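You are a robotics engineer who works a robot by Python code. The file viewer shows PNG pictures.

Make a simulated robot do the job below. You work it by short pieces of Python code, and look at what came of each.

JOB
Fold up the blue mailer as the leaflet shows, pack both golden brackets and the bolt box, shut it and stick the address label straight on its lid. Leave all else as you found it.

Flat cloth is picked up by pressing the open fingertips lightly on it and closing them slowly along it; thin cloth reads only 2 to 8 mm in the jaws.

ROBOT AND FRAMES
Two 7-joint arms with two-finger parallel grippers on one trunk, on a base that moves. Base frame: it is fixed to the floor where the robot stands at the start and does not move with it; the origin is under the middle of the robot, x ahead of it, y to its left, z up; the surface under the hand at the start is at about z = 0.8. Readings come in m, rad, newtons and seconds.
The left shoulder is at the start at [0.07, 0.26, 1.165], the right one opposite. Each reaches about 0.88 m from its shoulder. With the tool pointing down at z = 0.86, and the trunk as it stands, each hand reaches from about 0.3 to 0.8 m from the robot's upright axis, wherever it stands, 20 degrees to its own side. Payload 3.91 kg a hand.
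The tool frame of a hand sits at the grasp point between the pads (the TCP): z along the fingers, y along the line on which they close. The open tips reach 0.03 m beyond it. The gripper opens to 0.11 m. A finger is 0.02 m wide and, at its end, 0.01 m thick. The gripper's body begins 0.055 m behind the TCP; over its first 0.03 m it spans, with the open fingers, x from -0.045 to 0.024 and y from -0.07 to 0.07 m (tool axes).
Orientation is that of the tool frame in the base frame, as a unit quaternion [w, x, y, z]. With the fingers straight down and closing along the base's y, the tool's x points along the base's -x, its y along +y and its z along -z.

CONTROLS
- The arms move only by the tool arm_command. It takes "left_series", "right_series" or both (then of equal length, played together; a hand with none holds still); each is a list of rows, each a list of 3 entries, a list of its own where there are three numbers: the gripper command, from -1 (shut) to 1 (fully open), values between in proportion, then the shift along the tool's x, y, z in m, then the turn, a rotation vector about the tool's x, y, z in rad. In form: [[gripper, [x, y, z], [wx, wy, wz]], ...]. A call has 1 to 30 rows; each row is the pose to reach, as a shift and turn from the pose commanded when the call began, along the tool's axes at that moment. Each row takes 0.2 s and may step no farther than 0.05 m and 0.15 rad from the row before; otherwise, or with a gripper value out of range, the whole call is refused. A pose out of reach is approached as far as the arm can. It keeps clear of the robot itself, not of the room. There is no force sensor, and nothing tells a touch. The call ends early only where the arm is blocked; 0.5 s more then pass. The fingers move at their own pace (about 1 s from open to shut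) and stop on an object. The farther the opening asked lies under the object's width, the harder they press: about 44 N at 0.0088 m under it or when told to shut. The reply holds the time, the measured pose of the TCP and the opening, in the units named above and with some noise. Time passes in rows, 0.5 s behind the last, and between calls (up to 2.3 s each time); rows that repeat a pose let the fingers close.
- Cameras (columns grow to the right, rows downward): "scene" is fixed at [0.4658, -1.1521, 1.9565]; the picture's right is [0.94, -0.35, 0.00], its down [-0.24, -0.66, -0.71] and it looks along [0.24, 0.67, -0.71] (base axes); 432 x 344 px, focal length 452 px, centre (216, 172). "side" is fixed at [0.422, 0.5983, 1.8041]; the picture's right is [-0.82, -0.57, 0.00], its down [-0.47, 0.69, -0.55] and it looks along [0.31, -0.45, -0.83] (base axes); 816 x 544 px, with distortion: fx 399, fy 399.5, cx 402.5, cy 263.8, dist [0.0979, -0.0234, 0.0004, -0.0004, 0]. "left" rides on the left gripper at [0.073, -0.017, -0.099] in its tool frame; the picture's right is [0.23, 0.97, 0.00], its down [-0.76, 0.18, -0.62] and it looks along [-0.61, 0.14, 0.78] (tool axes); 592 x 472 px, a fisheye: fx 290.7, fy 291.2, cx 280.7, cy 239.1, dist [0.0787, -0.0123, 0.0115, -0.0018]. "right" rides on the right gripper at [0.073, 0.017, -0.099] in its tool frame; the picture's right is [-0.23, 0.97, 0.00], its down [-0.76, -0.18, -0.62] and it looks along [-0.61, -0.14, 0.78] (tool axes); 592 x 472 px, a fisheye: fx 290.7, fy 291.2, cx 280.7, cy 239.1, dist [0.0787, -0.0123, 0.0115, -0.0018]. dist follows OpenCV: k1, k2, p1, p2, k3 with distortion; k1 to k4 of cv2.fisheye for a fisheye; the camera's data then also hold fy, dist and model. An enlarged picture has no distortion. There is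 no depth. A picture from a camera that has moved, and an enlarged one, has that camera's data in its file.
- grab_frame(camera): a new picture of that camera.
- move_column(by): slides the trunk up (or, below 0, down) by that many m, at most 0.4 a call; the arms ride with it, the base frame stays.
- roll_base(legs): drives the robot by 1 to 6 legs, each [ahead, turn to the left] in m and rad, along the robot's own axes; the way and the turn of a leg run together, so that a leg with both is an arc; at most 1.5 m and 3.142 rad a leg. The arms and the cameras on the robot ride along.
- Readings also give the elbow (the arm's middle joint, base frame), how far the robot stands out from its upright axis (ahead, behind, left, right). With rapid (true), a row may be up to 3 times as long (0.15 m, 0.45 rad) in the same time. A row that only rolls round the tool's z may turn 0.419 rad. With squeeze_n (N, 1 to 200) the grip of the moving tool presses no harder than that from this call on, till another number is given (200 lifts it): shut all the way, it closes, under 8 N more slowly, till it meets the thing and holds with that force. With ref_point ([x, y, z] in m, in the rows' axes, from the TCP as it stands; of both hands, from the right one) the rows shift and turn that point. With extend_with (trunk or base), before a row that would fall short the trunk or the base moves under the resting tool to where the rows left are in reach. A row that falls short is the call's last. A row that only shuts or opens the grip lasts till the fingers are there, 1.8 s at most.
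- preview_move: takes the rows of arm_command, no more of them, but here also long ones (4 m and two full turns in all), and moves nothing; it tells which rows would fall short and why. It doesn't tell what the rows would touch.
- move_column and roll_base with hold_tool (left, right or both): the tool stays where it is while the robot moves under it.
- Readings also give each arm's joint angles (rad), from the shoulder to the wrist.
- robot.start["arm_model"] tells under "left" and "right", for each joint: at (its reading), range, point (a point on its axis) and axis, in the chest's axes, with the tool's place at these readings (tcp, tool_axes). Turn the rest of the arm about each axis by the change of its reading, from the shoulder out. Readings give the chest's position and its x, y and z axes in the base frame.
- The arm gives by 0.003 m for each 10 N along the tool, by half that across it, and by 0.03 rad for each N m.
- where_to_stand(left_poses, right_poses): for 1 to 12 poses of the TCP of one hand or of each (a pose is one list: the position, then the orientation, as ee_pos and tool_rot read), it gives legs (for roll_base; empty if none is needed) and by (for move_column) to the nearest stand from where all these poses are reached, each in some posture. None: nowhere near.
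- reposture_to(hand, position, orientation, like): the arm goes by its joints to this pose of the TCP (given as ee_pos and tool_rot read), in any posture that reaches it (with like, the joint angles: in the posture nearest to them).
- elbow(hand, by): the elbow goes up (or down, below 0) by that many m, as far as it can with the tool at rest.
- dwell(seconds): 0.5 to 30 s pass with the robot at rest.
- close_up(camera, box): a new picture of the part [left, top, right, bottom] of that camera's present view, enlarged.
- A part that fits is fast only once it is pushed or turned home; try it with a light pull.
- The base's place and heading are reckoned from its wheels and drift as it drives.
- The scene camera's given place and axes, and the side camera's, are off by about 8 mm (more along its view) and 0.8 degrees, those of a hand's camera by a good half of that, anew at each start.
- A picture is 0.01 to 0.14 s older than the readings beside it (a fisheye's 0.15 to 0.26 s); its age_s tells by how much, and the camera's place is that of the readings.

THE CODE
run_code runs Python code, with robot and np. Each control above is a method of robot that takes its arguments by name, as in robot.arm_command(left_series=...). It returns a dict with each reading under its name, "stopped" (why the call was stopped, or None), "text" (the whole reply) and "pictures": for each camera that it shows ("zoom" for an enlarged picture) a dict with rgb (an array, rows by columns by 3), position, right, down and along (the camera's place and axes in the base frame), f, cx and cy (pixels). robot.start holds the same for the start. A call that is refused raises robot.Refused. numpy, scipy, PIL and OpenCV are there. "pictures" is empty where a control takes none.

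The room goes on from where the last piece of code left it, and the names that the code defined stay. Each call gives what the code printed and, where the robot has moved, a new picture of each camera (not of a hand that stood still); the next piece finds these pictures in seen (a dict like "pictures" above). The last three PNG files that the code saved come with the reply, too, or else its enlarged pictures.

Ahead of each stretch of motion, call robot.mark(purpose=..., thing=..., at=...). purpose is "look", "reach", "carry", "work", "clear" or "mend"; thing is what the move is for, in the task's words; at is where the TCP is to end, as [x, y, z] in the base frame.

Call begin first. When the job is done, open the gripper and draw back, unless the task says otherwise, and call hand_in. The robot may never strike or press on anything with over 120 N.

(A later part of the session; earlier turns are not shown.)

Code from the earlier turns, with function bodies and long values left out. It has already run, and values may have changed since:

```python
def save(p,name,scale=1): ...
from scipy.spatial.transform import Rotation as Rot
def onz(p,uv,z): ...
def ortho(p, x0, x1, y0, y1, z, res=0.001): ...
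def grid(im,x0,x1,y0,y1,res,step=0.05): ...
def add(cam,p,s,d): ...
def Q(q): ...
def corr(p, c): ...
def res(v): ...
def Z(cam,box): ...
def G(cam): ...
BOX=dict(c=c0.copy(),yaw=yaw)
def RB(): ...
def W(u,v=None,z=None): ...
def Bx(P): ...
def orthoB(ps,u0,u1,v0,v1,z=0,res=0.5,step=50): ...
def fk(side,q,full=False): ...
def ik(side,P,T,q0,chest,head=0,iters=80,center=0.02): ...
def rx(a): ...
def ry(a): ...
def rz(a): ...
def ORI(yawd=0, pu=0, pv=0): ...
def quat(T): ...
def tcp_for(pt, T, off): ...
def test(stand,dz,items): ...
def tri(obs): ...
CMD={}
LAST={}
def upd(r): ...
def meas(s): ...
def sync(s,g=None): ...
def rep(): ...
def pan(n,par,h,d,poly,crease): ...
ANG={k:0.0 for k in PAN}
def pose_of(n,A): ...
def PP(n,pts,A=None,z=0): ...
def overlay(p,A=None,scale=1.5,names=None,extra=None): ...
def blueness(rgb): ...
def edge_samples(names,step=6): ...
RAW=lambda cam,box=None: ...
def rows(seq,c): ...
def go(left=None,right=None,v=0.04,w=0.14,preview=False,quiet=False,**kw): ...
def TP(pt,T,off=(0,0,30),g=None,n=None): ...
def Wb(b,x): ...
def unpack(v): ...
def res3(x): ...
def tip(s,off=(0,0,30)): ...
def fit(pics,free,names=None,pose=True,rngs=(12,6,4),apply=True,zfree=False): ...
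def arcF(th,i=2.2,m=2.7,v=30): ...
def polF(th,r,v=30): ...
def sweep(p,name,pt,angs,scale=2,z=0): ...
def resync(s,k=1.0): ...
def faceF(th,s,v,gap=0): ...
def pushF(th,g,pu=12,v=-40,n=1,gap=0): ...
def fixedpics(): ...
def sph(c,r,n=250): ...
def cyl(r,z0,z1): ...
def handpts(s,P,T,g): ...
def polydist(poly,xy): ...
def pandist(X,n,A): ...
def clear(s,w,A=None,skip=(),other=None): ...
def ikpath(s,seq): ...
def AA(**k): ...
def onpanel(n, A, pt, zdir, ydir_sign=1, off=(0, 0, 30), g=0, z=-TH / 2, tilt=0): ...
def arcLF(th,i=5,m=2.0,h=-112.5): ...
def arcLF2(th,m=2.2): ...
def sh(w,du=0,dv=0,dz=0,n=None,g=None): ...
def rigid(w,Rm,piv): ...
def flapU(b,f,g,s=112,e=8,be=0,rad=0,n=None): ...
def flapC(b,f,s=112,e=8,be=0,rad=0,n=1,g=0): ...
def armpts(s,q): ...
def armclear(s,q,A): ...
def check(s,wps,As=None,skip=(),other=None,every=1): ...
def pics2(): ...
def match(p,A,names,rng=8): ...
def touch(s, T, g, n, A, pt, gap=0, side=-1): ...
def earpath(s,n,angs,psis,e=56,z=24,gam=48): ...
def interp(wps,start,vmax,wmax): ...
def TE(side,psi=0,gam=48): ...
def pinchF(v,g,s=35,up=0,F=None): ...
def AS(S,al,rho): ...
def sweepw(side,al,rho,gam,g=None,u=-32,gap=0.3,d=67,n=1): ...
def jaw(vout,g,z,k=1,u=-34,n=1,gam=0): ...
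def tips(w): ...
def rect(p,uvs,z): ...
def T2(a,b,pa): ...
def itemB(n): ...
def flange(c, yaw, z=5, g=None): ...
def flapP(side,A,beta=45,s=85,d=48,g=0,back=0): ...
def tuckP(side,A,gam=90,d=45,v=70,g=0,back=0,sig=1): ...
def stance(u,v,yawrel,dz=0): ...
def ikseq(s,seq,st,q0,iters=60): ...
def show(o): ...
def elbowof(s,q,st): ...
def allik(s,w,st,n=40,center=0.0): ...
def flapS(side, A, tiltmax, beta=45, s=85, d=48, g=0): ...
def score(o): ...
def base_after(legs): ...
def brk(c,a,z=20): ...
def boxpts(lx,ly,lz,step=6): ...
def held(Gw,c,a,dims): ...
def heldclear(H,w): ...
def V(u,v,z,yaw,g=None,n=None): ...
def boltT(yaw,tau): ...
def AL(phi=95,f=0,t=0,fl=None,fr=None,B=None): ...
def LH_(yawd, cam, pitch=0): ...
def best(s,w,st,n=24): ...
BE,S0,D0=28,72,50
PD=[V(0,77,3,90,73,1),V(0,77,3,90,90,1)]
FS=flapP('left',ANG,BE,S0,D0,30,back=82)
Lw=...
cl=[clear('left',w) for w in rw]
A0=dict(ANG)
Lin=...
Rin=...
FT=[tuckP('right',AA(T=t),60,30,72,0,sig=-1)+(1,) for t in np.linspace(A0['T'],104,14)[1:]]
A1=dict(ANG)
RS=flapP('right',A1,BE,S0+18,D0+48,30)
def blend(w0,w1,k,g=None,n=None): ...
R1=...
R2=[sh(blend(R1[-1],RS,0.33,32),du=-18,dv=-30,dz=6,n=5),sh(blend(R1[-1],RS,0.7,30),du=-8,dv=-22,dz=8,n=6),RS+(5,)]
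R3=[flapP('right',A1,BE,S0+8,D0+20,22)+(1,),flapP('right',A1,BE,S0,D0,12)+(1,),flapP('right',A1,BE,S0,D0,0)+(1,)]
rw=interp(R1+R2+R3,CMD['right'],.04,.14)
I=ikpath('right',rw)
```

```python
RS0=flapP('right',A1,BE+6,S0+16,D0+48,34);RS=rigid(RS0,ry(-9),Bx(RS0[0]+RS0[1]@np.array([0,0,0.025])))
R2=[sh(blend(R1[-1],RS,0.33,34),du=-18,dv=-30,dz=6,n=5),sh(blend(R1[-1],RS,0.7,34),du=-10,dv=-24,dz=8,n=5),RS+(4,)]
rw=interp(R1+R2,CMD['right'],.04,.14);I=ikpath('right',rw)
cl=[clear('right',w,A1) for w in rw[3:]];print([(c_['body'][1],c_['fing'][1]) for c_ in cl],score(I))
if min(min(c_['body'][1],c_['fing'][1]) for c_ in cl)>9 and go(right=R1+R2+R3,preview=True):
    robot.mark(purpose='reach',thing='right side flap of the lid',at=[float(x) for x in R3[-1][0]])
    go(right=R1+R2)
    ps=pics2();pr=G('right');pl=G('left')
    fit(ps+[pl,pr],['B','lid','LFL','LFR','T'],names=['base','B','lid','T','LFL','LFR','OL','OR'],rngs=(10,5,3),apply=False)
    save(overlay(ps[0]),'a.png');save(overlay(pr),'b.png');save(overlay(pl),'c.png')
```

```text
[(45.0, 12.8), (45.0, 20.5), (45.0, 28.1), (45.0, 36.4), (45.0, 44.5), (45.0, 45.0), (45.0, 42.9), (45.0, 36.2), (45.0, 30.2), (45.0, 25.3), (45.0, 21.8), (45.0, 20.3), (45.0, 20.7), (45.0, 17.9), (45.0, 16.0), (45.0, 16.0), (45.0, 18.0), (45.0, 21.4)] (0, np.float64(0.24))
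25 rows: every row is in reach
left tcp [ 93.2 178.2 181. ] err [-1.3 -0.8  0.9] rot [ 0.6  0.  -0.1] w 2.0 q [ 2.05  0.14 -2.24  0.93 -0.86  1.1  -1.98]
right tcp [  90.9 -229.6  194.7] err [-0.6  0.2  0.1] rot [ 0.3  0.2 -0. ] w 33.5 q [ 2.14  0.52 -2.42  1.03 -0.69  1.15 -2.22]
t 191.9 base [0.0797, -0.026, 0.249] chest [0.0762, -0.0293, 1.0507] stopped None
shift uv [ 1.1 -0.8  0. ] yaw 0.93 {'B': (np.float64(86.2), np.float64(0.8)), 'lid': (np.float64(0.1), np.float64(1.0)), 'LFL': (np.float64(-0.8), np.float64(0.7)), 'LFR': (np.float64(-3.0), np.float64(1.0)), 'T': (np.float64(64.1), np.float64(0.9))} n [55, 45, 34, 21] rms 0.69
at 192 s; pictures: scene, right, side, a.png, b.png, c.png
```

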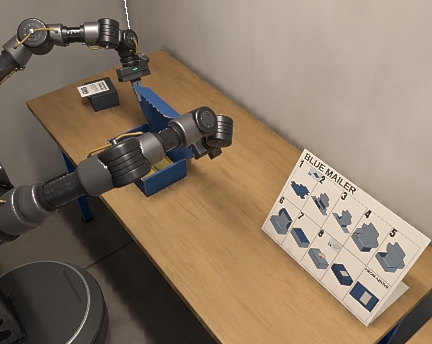

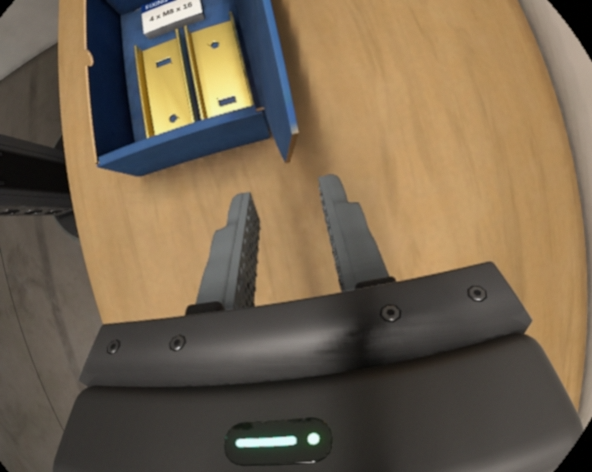

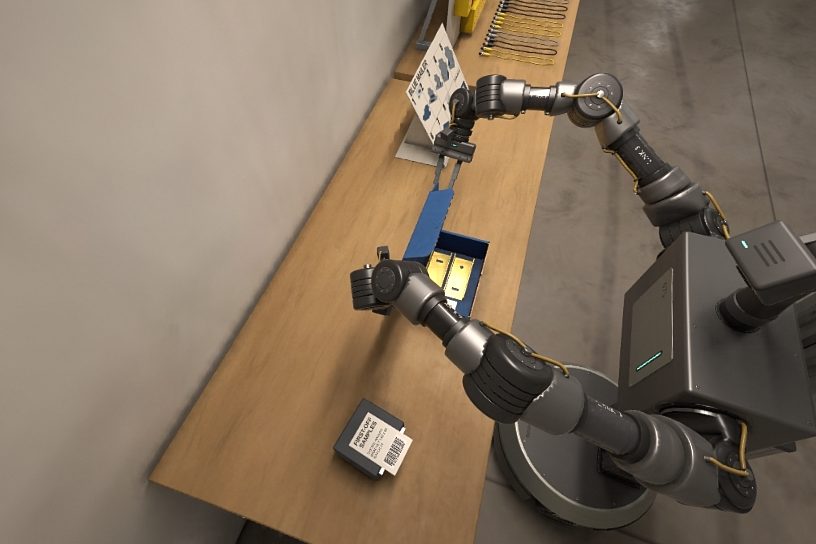

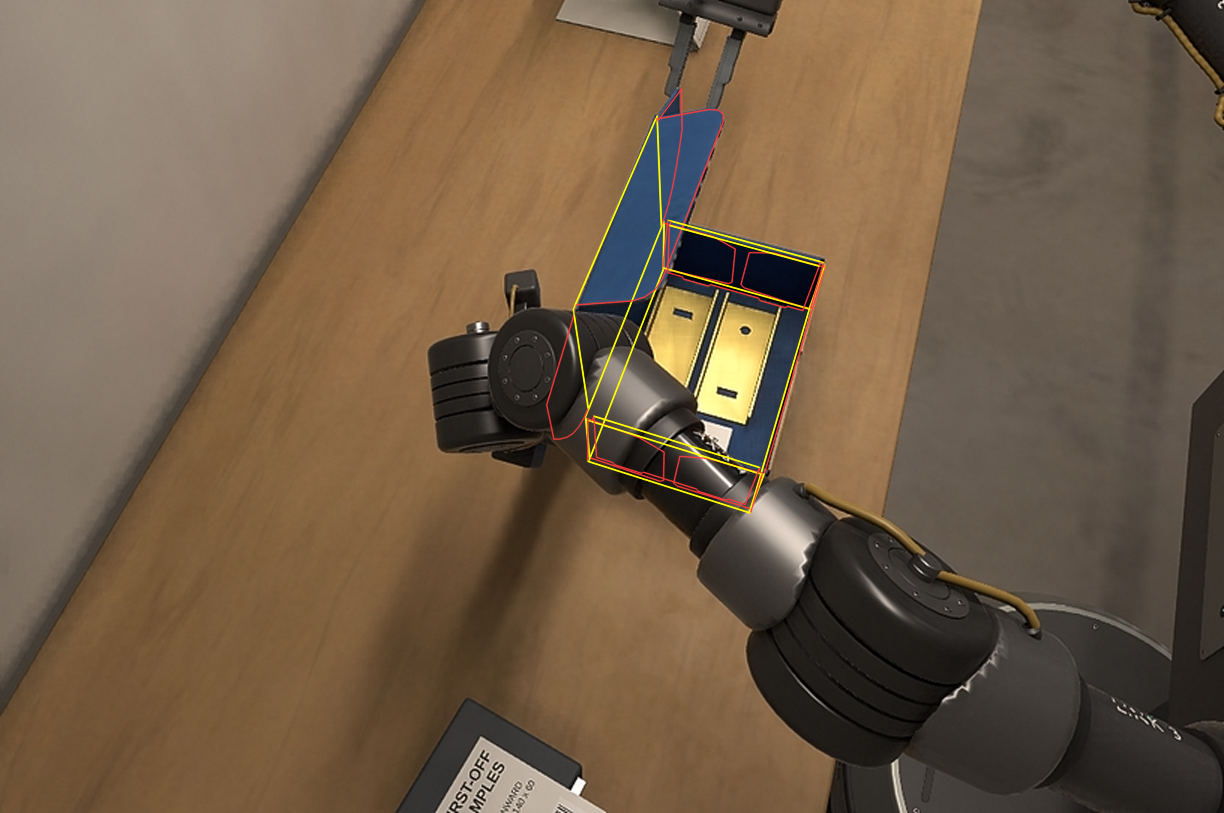

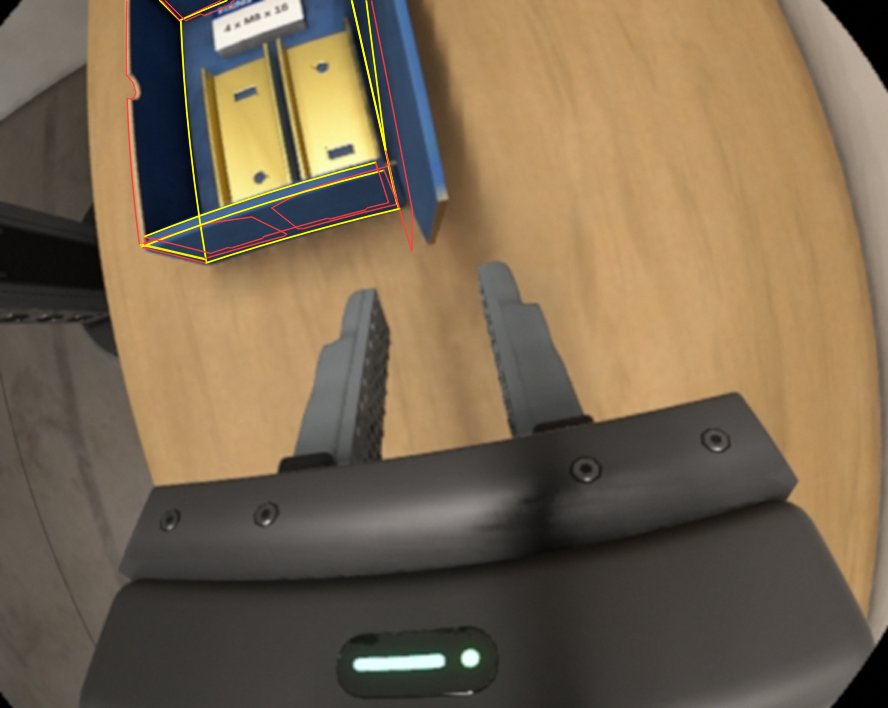

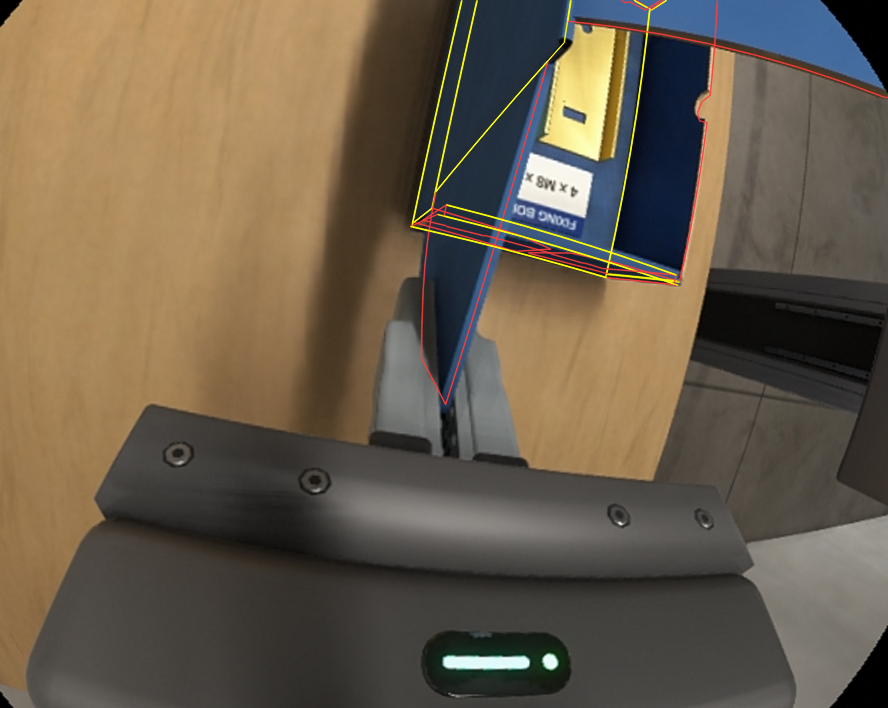

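```python
prz=Z('right',[70,0,330,200]);plz=Z('left',[260,0,500,240])
fit(ps+[pl,pr,prz,plz],['F','B','lid','LFL','LFR','T'],names=['base','F','B','lid','T','LFL','LFR','OL','OR'],rngs=(10,6,4,3))
by=np.degrees(BOX['yaw']);A1=dict(ANG)
save(overlay(prz),'a.png');save(overlay(plz),'b.png')
def gripT(s,n):
    R,t=pose_of(n,ANG);P,T=meas(s);return R.T@(Bx(P)-t),R.T@RB().T@T
print(gripT('left','LFL')[0].round(1),gripT('left','LFL')[1].round(3))
```

```text
shift uv [ 1.7 -0.9  0. ] yaw 0.97 {'F': (np.float64(89.0), np.float64(0.4)), 'B': (np.float64(86.6), np.float64(0.4)), 'lid': (np.float64(-0.4), np.float64(0.5)), 'LFL': (np.float64(-0.4), np.float64(0.6)), 'LFR': (np.float64(-3.0), np.float64(0.5)), 'T': (np.float64(63.4), np.float64(0.5))} n [55, 46, 56, 55, 66, 55] rms 0.72
[264.8 177.6  -1.9] [[ 0.459  0.021 -0.888]
 [-0.889  0.004 -0.459]
 [-0.006  1.     0.02 ]]
at 192 s; pictures: a.png, b.png
```

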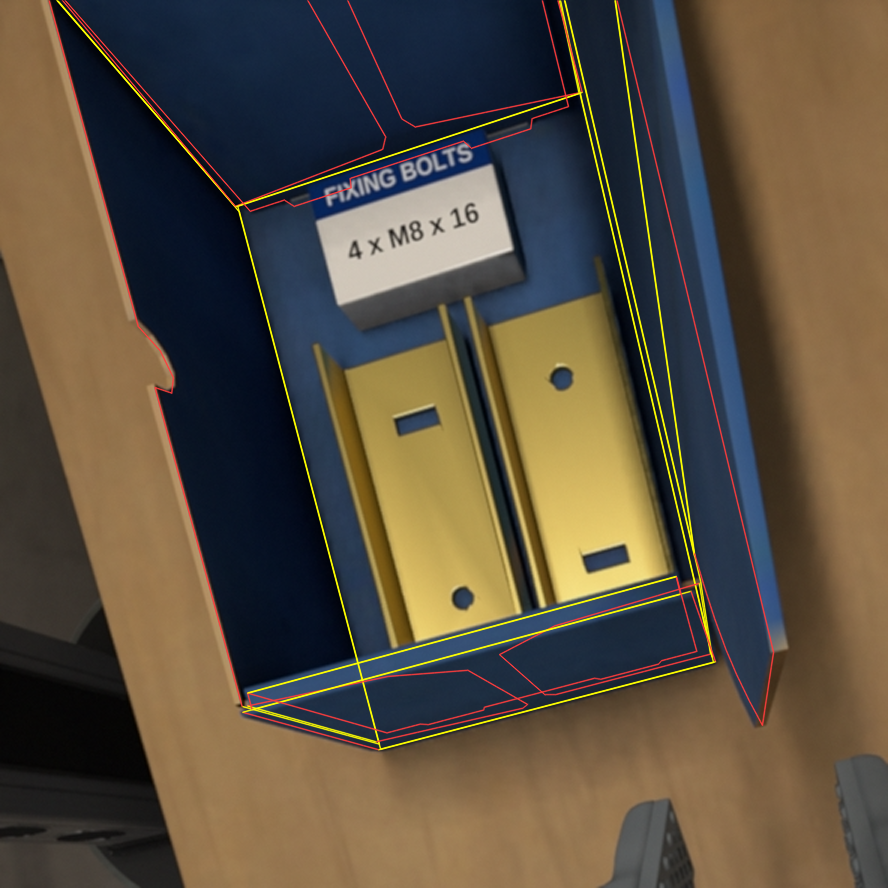

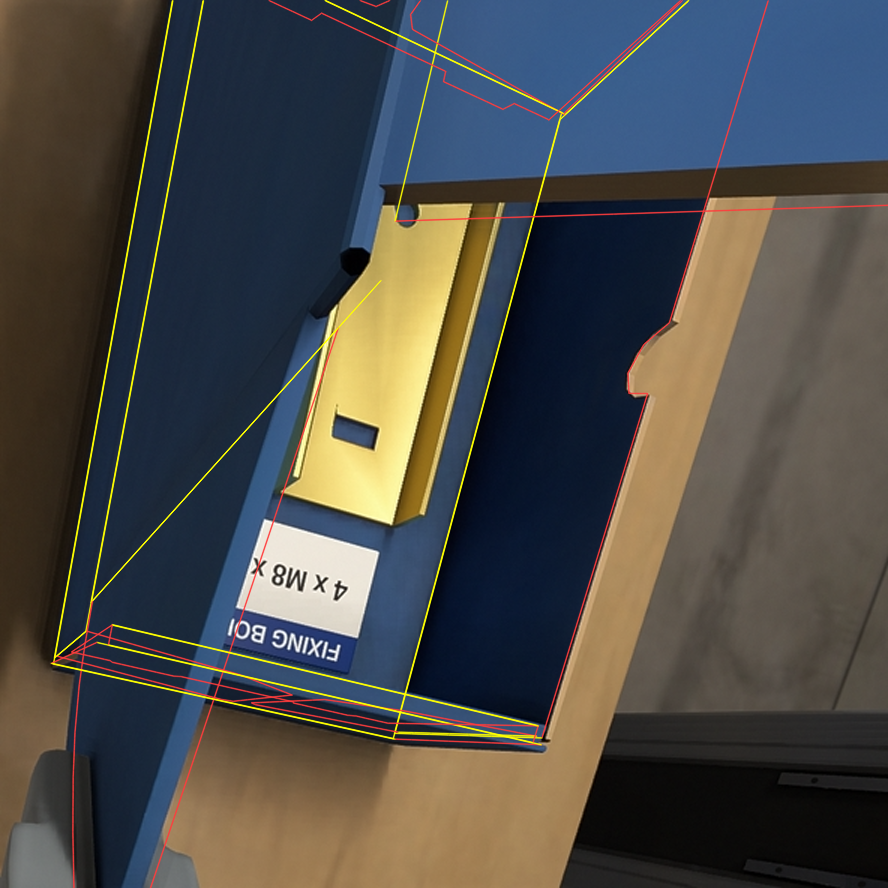

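```python
resync('right',0.8)
A1=AA(lid=-0.9,LFR=-2)
R3=[flapP('right',A1,BE+2,S0+8,D0+22,26)+(1,),flapP('right',A1,BE,S0+1,D0+2,15)+(1,),flapP('right',A1,BE,S0,D0,8)+(1,),flapP('right',A1,BE,S0,D0,0)+(1,)]
def AL(phi,f,t=64):
    A=dict(ANG);A['B']=float(np.interp(phi,[70,80,90,94.3],[90.5,90,87.5,86.6]));A['lid']=180-A['B']-phi;A['LFL']=f;A['LFR']=f;A['T']=t;return A
SEQ=[(94.3-4.3*k,94*k) for k in np.linspace(0,1,13)[1:]]+[(p,94) for p in(84,77,70,64,58)]
GL=(27.3,72.7,48.8)
LF=[flapP('left',AL(*x),*GL,0)+(1,) for x in SEQ];RF=[flapP('right',AL(*x),BE,S0,D0,0)+(1,) for x in SEQ]
print(Bx(flapP('left',AL(94.3,0),*GL)[0]),Bx(CMD['left'][0]),Bx(meas('left')[0]))
for x,l,r_ in list(zip(SEQ,LF,RF))[1::3]: print(np.round(x),clear('left',l,AL(*x),('LFL',),r_),clear('right',r_,AL(*x),('LFR',)))
if go(left=[tuple(CMD['left'])+(4,)]+LF,right=R3+RF,preview=True):
    go(right=R3)
    pr=G('right');save(overlay(pr,A1),'a.png')
```

```text
[ 94.4019 177.5595 181.0319] [ 95.8282 178.3744 180.1385] [ 94.4695 177.5578 180.9984]
[94. 16.] {'body': ('LFL', 24.5), 'fing': ('lid', 38.5), 'other': 272.6} {'body': ('LFR', 24.4), 'fing': ('lid', 39.8)}
[93. 39.] {'body': ('LFL', 24.5), 'fing': ('lid', 38.5), 'other': 262.8} {'body': ('LFR', 24.4), 'fing': ('lid', 39.8)}
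[91. 63.] {'body': ('LFL', 24.5), 'fing': ('lid', 38.5), 'other': 190.8} {'body': ('LFR', 24.4), 'fing': ('lid', 39.8)}
[90. 86.] {'body': ('T', 14.0), 'fing': ('T', 38.3), 'other': 125.3} {'body': ('T', 16.7), 'fing': ('lid', 39.8)}
[77 94] {'body': ('T', 8.3), 'fing': ('T', 37.5), 'other': 97.3} {'body': ('T', 11.1), 'fing': ('lid', 39.0)}
[58 94] {'body': ('T', 8.3), 'fing': ('ML', 25.3), 'other': 97.3} {'body': ('T', 11.1), 'fing': ('MR', 24.0)}
23 rows: every row is in reach
left tcp [ 94.8 177.3 181.3] err [-1.  -1.1  1.2] rot [ 0.7 -0.1 -0.3] w 2.0 q [ 2.06  0.14 -2.24  0.93 -0.86  1.1  -1.98]
right tcp [  96.8 -178.1  181.7] err [0.3 0.9 1.7] rot [-0.1  0.4  0.2] w 2.2 q [ 2.05  0.24 -2.55  0.75 -0.86  1.4  -2.35]
t 194.4 base [0.0797, -0.026, 0.249] chest [0.075, -0.0298, 1.0501] stopped None
at 194 s; pictures: scene, right, side, a.png
```

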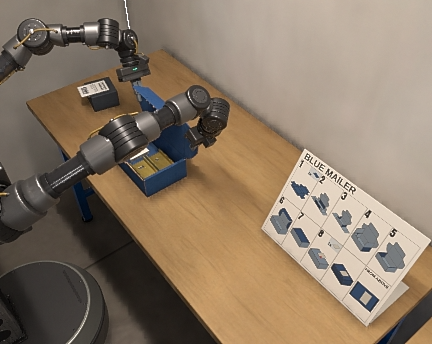

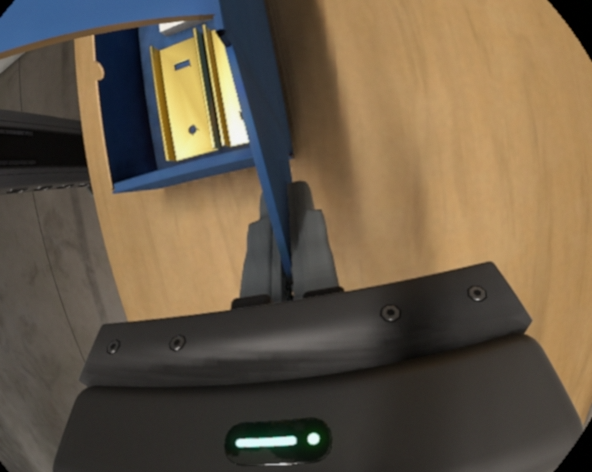

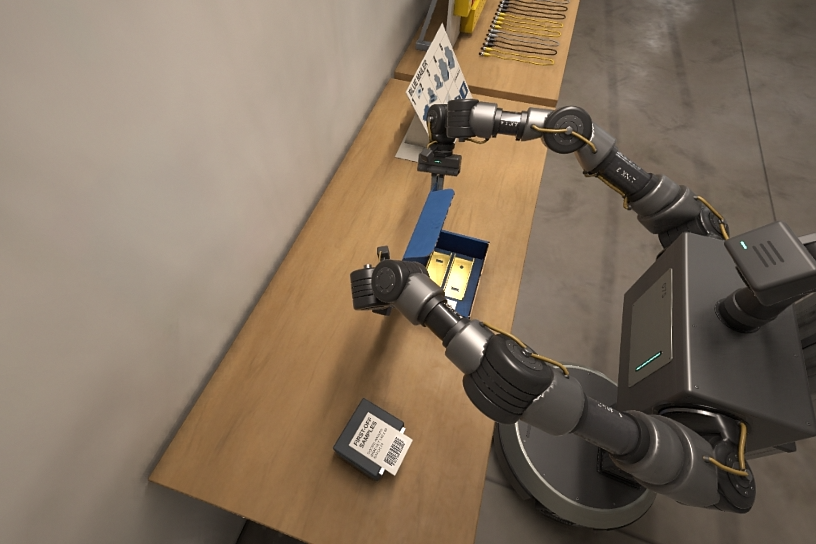

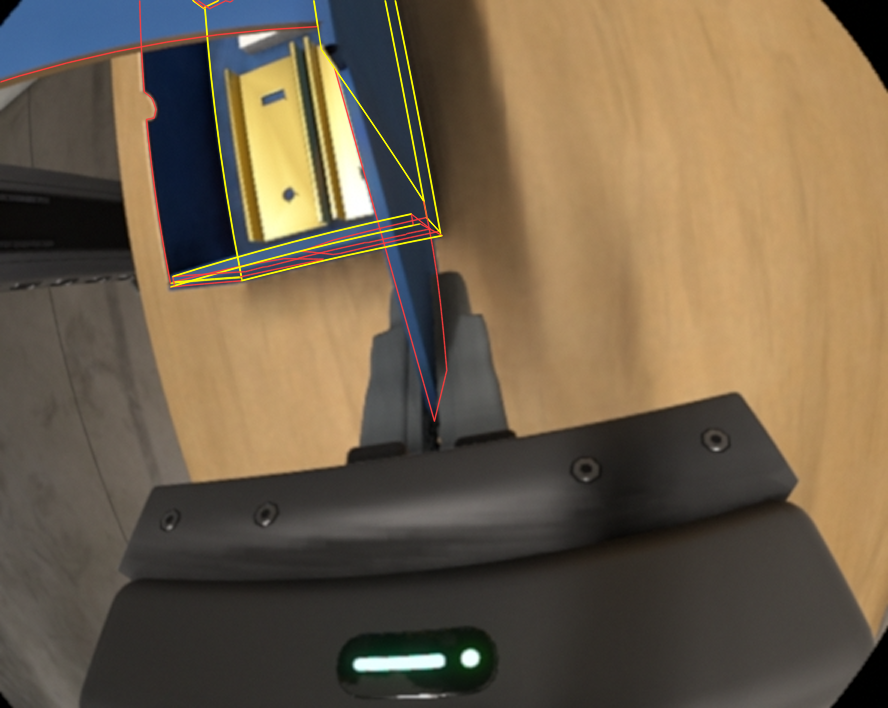

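```python
resync('left',0.8);resync('right',0.8)
GL=(27.5,72.9,48.8);GRr=(28,73.4,49.2)
LF=[flapP('left',AL(*x),*GL,0)+(1,) for x in SEQ];RF=[flapP('right',AL(*x),*GRr,0)+(1,) for x in SEQ]
robot.mark(purpose='work',thing='both side flaps of the lid (fold inward)',at=[float(x) for x in RF[12][0]])
go(left=LF[:13],right=RF[:13])
A=AL(*SEQ[12]);ps=pics2();pl=G('left');pr=G('right')
save(overlay(pl,A),'a.png');save(overlay(pr,A),'b.png');save(overlay(ps[1],A,scale=2.5),'c.png')
```

```text
left tcp [ 12.  110.2 175.5] err [ 1.1 -0.4  1. ] rot [-0.2  0.6 -0.5] w 2.0 q [ 2.21  0.02 -1.96  1.68 -1.22  0.03  0.17]
right tcp [  11.3 -110.3  174.5] err [ 1.1  0.3 -0.3] rot [0.1 0.6 0.3] w 2.2 q [ 2.2   0.46 -1.95  1.93 -1.24 -0.09 -0.08]
t 197.8 base [0.0797, -0.026, 0.249] chest [0.0752, -0.0296, 1.0502] stopped None
at 198 s; pictures: scene, right, left, side, a.png, b.png, c.png
```

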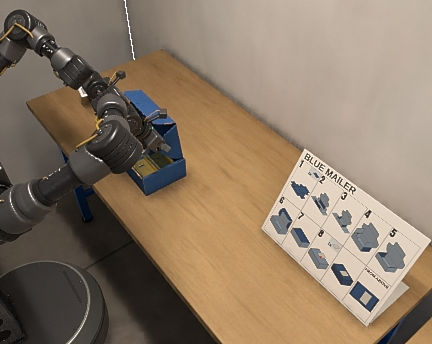

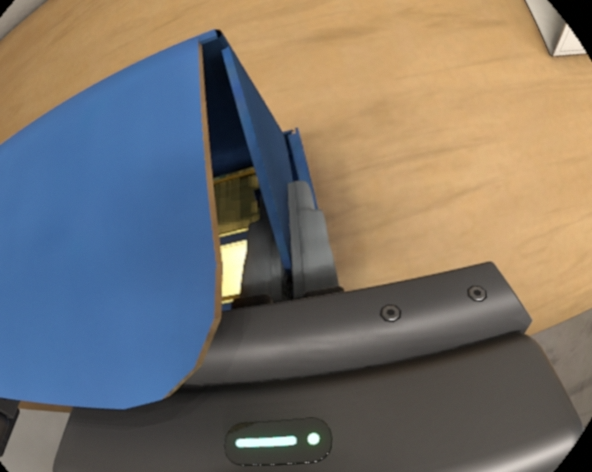

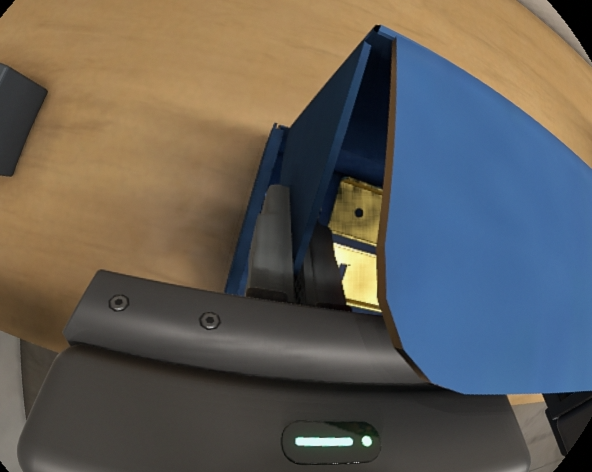

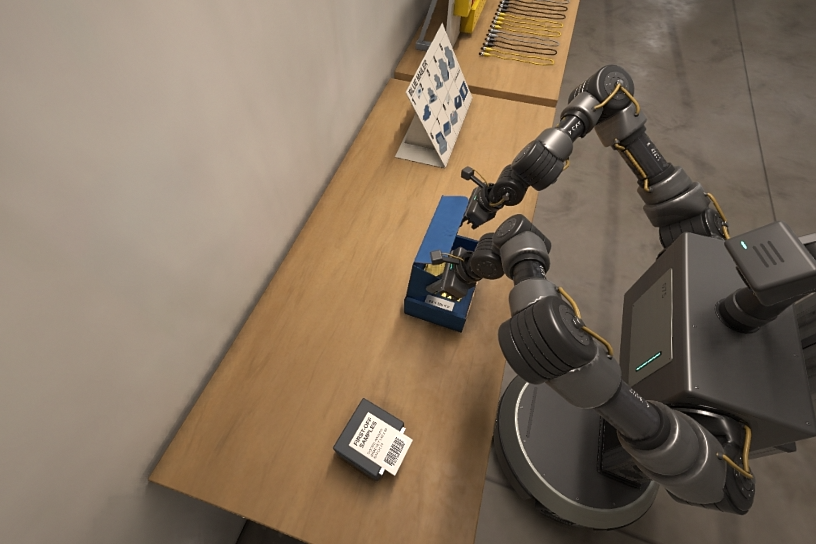

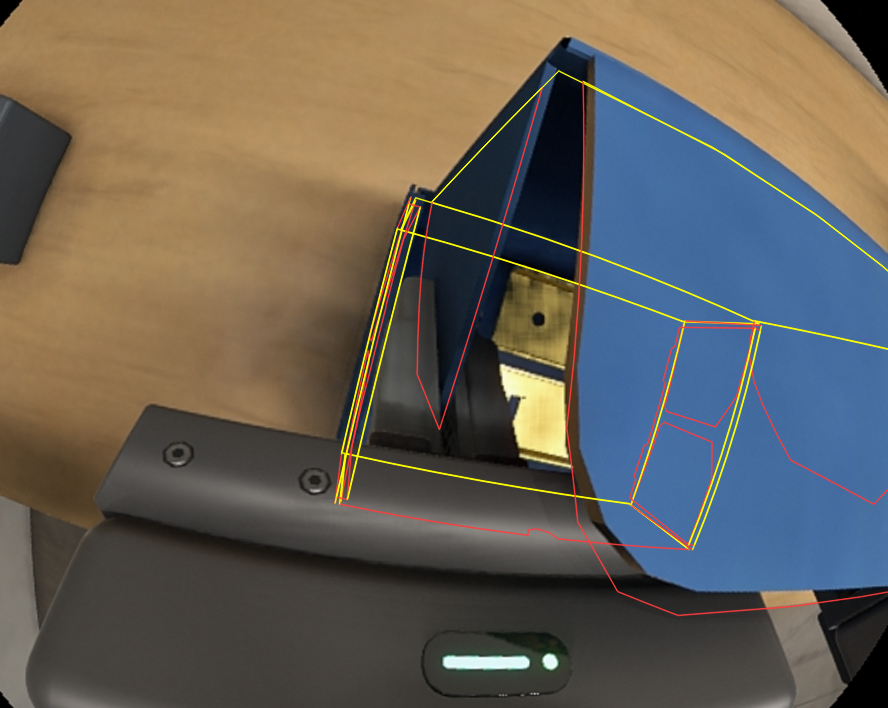

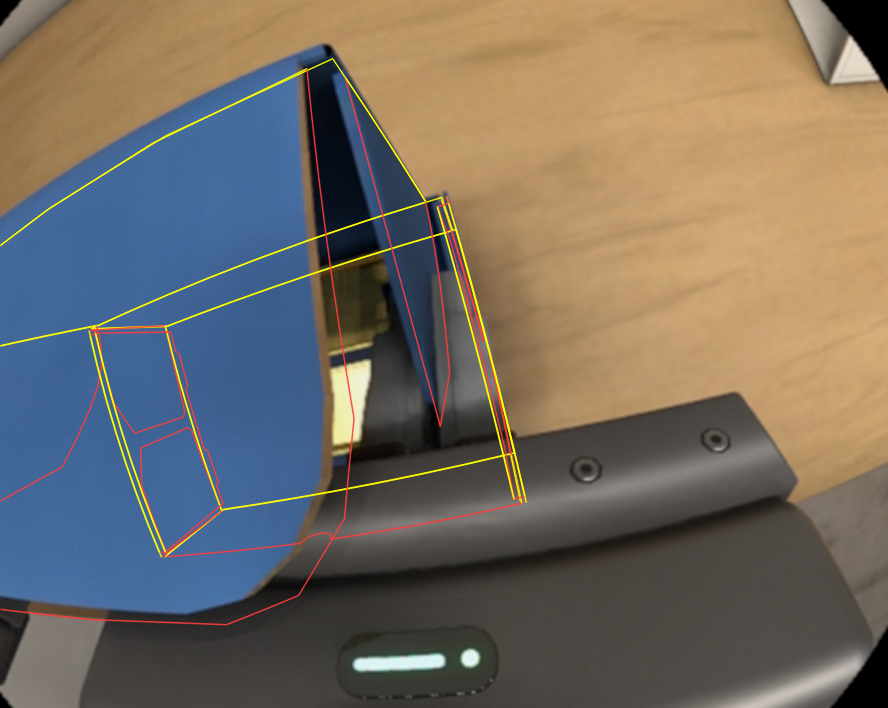

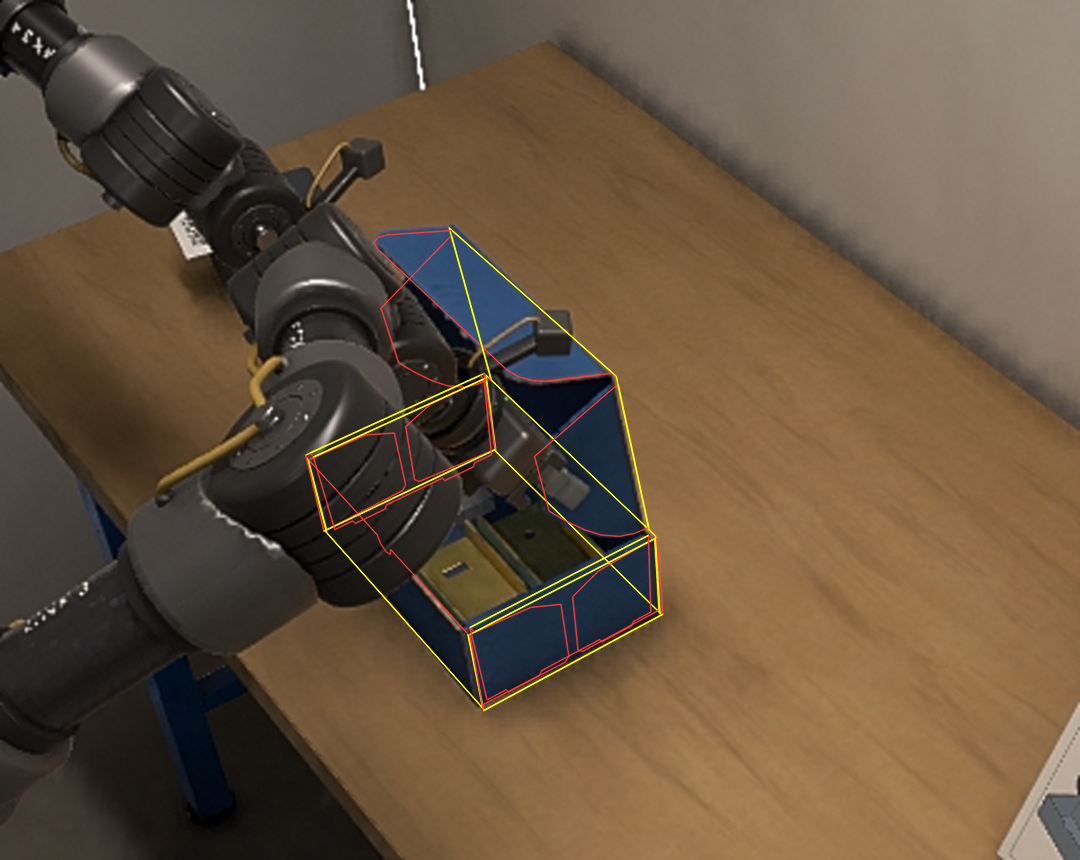

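```python
for phiend in(52,55,58):
    SEQ2=[(p,94) for p in np.linspace(84,phiend,6)[1:]]
    LF=[flapP('left',AL(*x),*GL,0)+(1,) for x in SEQ2];RF=[flapP('right',AL(*x),*GRr,0)+(1,) for x in SEQ2]
    print(phiend,score(ikpath('left',LF)),score(ikpath('right',RF)),clear('left',LF[-1],AL(*SEQ2[-1]),('LFL',)))
    if go(left=LF,right=RF,preview=True) and score(ikpath('left',LF))[1]>0.05 and score(ikpath('right',RF))[1]>0.05: break
robot.mark(purpose='work',thing='lid of the blue mailer (lower it, side flaps inside)',at=[float(x) for x in RF[-1][0]])
go(left=LF,right=RF)
A=AL(*SEQ2[-1]);ANG.update(A);ps=pics2();pl=G('left');pr=G('right')
save(overlay(pl,A),'a.png');save(overlay(pr,A),'b.png');save(overlay(Z('side',[380,190,520,340]),A,scale=1.3),'c.png')
```

```text
52 (0, np.float64(0.04)) (0, np.float64(0.07)) {'body': ('T', 8.6), 'fing': ('ML', 16.4)}
5 rows: every row is in reach
55 (0, np.float64(0.1)) (0, np.float64(0.13)) {'body': ('T', 8.6), 'fing': ('ML', 20.9)}
5 rows: every row is in reach
left tcp [-26.4 110.5 129.5] err [ 0.7 -0.1  1.7] rot [ 0.4  0.1 -0.7] w 2.0 q [ 2.27 -0.3  -2.23  2.09 -1.32 -0.55  0.94]
right tcp [ -27.  -112.8  128.6] err [ 0.7 -2.3  0.9] rot [0.  0.2 0.3] w 2.2 q [ 2.21  0.18 -2.34  2.38 -1.33 -0.91  0.75]
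t 199.4 base [0.0797, -0.026, 0.249] chest [0.0748, -0.0299, 1.0499] stopped None
at 199 s; pictures: scene, right, left, side, a.png, b.png, c.png
```

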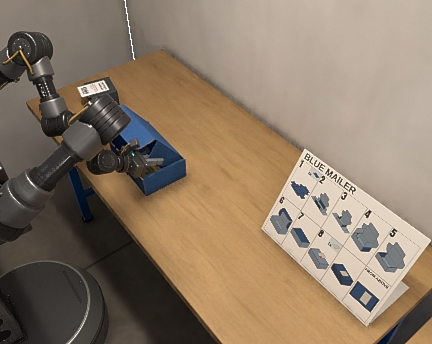

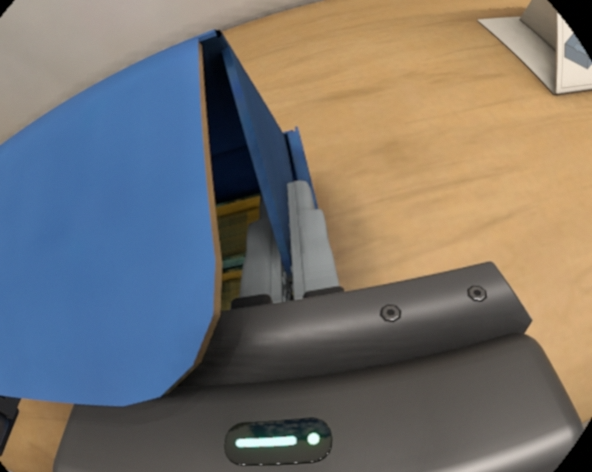

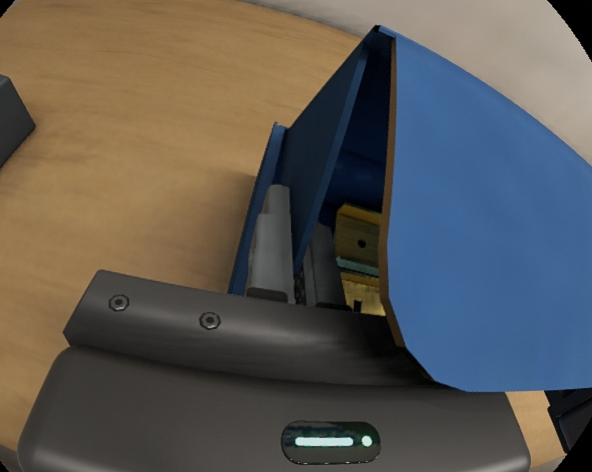

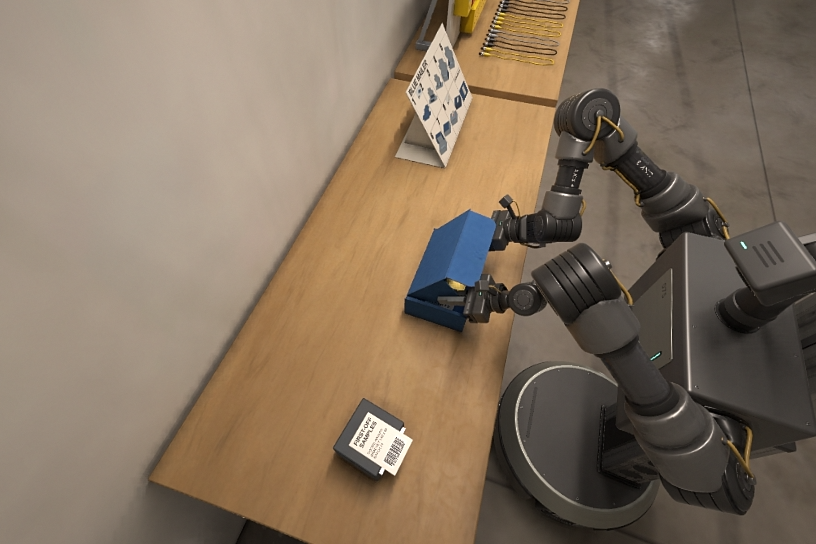

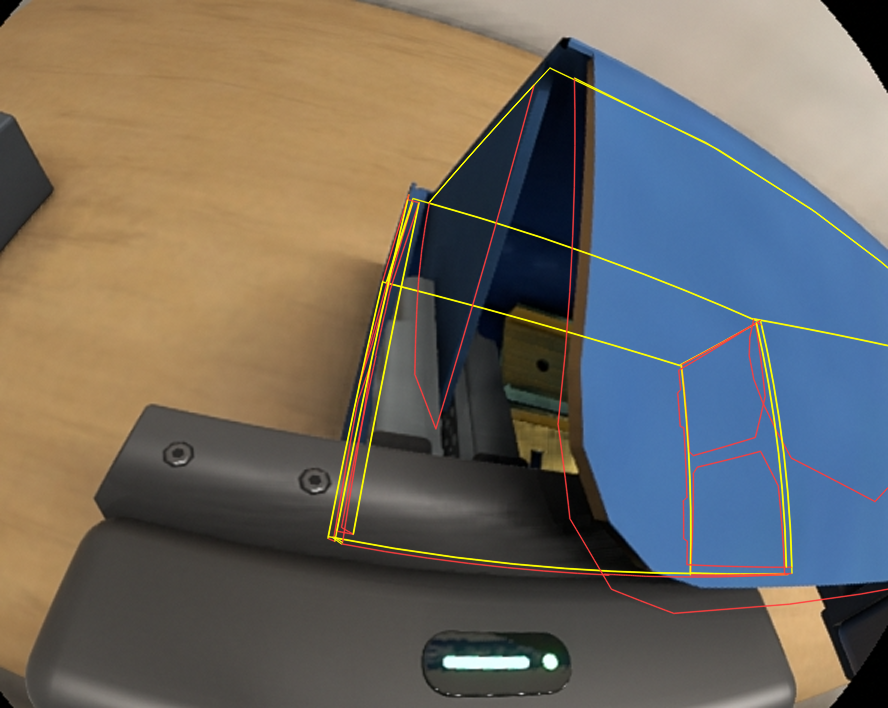

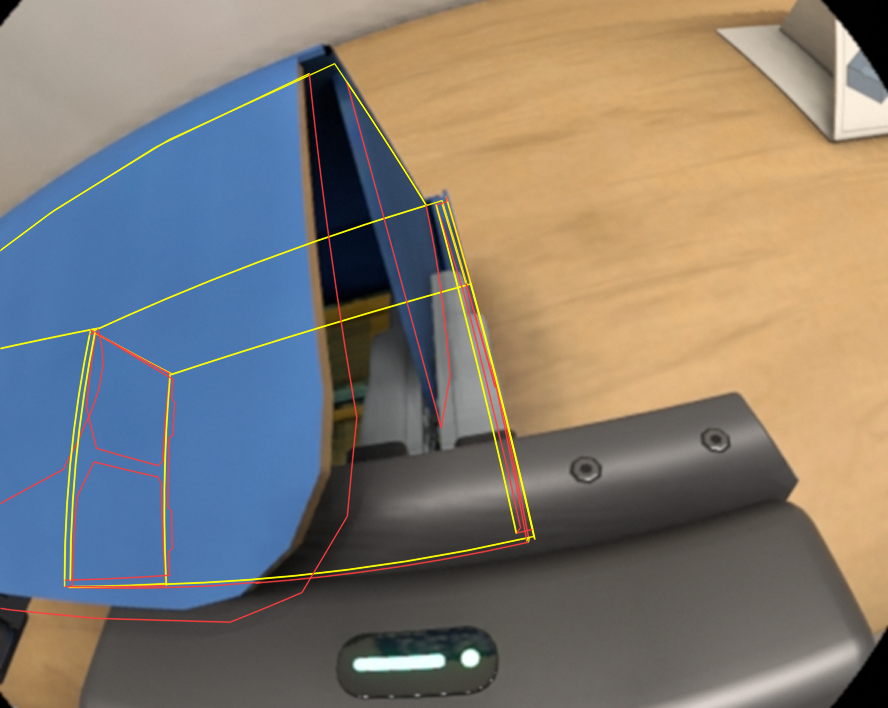

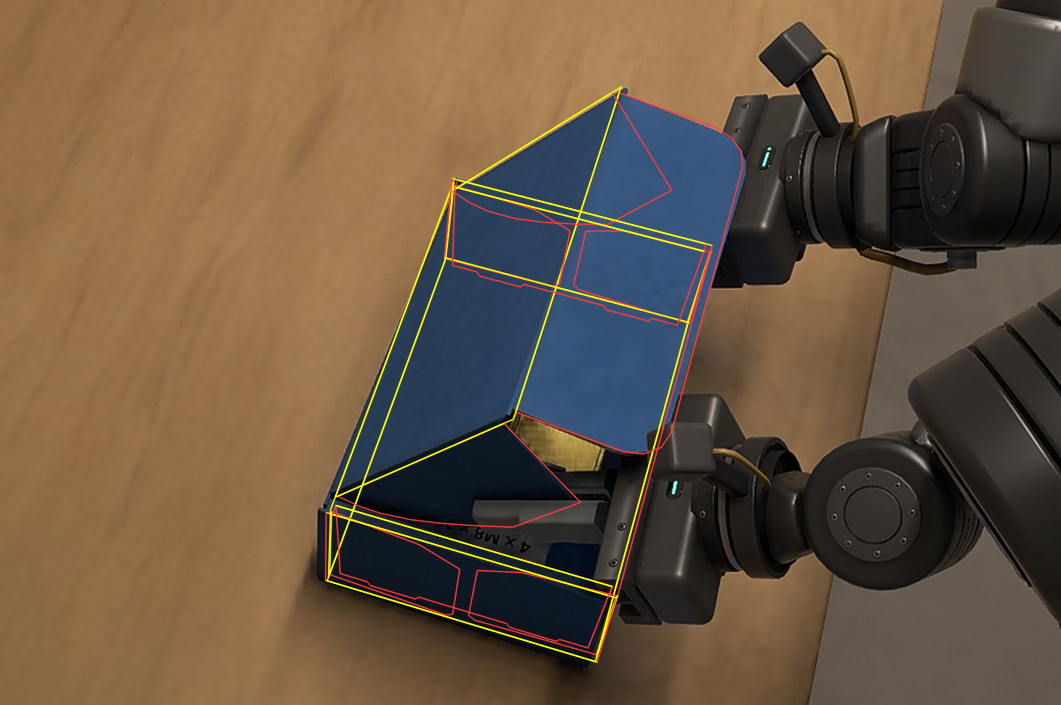

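```python
pz=Z('side',[380,190,520,340])
fit([pz,ps[1]],['F','B','lid','T'],names=['base','F','B','lid','T','LFL','LFR','OL','OR','ML','MR'],rngs=(14,8,5,3))
by=np.degrees(BOX['yaw']);print(180-ANG['B']-ANG['lid']);rep()
save(overlay(pz,scale=1.3),'a.png');save(overlay(ps[1],scale=2.5),'b.png')
def AL(phi,t=64,f=91):
    A=dict(ANG);A['lid']=180-A['B']-phi;A['LFL']=f;A['LFR']=f;A['T']=t;return A
def along(w,d,g=None,n=None):
    o=(w[0]+w[1]@np.array([0,0,d/1000]),w[1],w[2] if g is None else g);return o if n is None else o+(n,)
def tipB(w): return Bx(w[0]+w[1]@np.array([0,0,0.03]))
def press(phi,s=88,v=-25,gap=0,T=None,t=64): return touch('right',ORI(180,0,14) if T is None else T,0,'lid',AL(phi,t),(165.5+s,v),gap)
PH0=180-ANG['B']-ANG['lid']
r0=tuple(CMD['right']);tp=tipB(r0);print(tp)
w1=along(sh(r0,dv=-1),-4,20);w2=along(sh(r0,dv=-2),-36,26);w2=rigid(w2,rz(7),tipB(w2));w3=along(sh(r0,dv=-8),-70,26);w3=rigid(w3,rz(16),tipB(w3))
RW=[w1+(1,),w2+(1,),w3+(1,),TP((-62,-160,160),ORI(190,52,16),g=16,n=2),TP((-10,-170,195),ORI(186,30,16),g=4,n=3),TP((52,-135,195),ORI(182,10,15),g=0,n=3),TP((62,-65,180),ORI(180,2,14),g=0,n=2),press(PH0,gap=8)+(1,),press(PH0,gap=-1.5)+(1,)]
rw=interp(RW,CMD['right'],.04,.14);I=ikpath('right',rw)
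for i,(w,(q,e,m)) in enumerate(zip(rw,I)): print(i,tipB(w).round(0),clear('right',w,ANG,other=CMD['left']),armclear('right',q,ANG),q.round(2),round(e*1000),round(m,2))
go(right=RW,preview=True)
```

```text
shift uv [-0.9  1.5 -0. ] yaw -2.31 {'F': (np.float64(89.3), np.float64(1.2)), 'B': (np.float64(103.7), np.float64(2.9)), 'lid': (np.float64(13.8), np.float64(4.6)), 'T': (np.float64(77.7), np.float64(1.9))} n [74, 38] rms 0.95
62.55118105970062
left tcp [-29.8 107.9 129.5] err [ 0.7 -0.1  1.7] rot [ 0.4  0.1 -0.7] w 2.0 q [ 2.27 -0.3  -2.23  2.09 -1.32 -0.55  0.94]
right tcp [ -21.5 -115.3  128.6] err [ 0.8 -2.2  0.9] rot [0.  0.2 0.3] w 2.2 q [ 2.21  0.18 -2.34  2.38 -1.33 -0.91  0.75]
t 199.4 base [0.0797, -0.026, 0.249] chest [0.0748, -0.0299, 1.0499] stopped None
[   4.4367 -112.957   114.0714]
0 [   1. -114.  116.] {'body': ('T', 9.3), 'fing': ('LFR', 3.9), 'other': 98.2} ('base', 45.0) [ 2.23  0.14 -2.37  2.39 -1.32 -0.91  0.8 ] 0 0.12
1 [ -28. -115.  130.] {'body': ('T', 12.3), 'fing': ('LFR', 1.8), 'other': 111.0} ('base', 45.0) [ 2.28  0.24 -2.35  2.49 -1.25 -0.99  0.66] 19 0.02
2 [ -43. -118.  138.] {'body': ('T', 26.2), 'fing': ('LFR', -0.3), 'other': 120.1} ('base', 45.0) [ 2.28  0.4  -2.28  2.49 -1.19 -1.    0.44] 58 0.02
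3 [ -58. -121.  146.] {'body': ('T', 44.8), 'fing': ('LFR', -0.7), 'other': 131.9} ('base', 45.0) [ 2.25  0.59 -2.15  2.49 -1.13 -0.96  0.17] 92 0.02
4 [ -60. -141.  153.] {'body': ('base', 45.0), 'fing': ('LFR', 8.8), 'other': 147.6} ('base', 45.0) [ 2.28  0.68 -2.08  2.49 -1.16 -0.76  0.18] 79 0.02
5 [ -62. -160.  160.] {'body': ('base', 45.0), 'fing': ('LFR', 31.2), 'other': 163.1} ('base', 45.0) [ 2.31  0.76 -2.01  2.49 -1.19 -0.58  0.18] 55 0.02
6 [ -44. -163.  171.] {'body': ('base', 45.0), 'fing': ('LFR', 34.6), 'other': 170.0} ('base', 45.0) [ 2.24  0.84 -1.85  2.41 -1.19 -0.32 -0.03] 0 0.1
7 [ -27. -167.  183.] {'body': ('base', 45.0), 'fing': ('LFR', 38.4), 'other': 179.2} ('base', 45.0) [ 2.22  0.85 -1.79  2.23 -1.19 -0.11 -0.18] 0 0.28
8 [ -10. -170.  195.] {'body': ('base', 45.0), 'fing': ('lid', 42.3), 'other': 193.7} ('base', 45.0) [ 2.23  0.82 -1.8   2.04 -1.19  0.09 -0.3 ] 0 0.27
9 [  11. -158.  195.] {'body': ('base', 45.0), 'fing': ('lid', 30.7), 'other': 193.5} ('base', 45.0) [ 2.23  0.72 -1.84  1.84 -1.19  0.24 -0.38] 0 0.28
10 [  31. -147.  195.] {'body': ('base', 45.0), 'fing': ('lid', 25.4), 'other': 195.9} ('base', 45.0) [ 2.22  0.61 -1.91  1.63 -1.19  0.4  -0.47] 0 0.27
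11 [  52. -135.  195.] {'body': ('base', 45.0), 'fing': ('lid', 35.4), 'other': 200.5} ('base', 45.0) [ 2.21  0.47 -2.01  1.38 -1.2   0.6  -0.58] 0 0.26
12 [  57. -100.  187.] {'body': ('base', 45.0), 'fing': ('lid', 33.3), 'other': 177.5} ('base', 45.0) [ 2.19  0.35 -2.06  1.27 -1.2   0.7  -0.57] 0 0.27
13 [ 62. -65. 180.] {'body': ('base', 45.0), 'fing': ('lid', 34.5), 'other': 155.3} ('base', 45.0) [ 2.17  0.21 -2.13  1.12 -1.19  0.83 -0.57] 0 0.28
14 [ 39. -25. 167.] {'body': ('lid', 28.4), 'fing': ('lid', 8.0), 'other': 112.3} ('base', 45.0) [ 2.16  0.19 -2.07  1.21 -1.16  0.79 -0.45] 0 0.3
15 [ 30. -25. 162.] {'body': ('lid', 18.9), 'fing': ('lid', -1.3), 'other': 106.0} ('base', 45.0) [ 2.15  0.21 -2.04  1.27 -1.16  0.76 -0.41] 0 0.31
16 rows: right hand would fall short: row 3, 4, 5, 6 (row 3: joint 3, 4 at its end (1 is at the shoulder); short by 0.016 m and 0.07 rad; another posture of the arm reaches the last pose; with extend_with the robot looks for a place from which the rows are in reach)
at 199 s; pictures: scene, side, a.png, b.png
```

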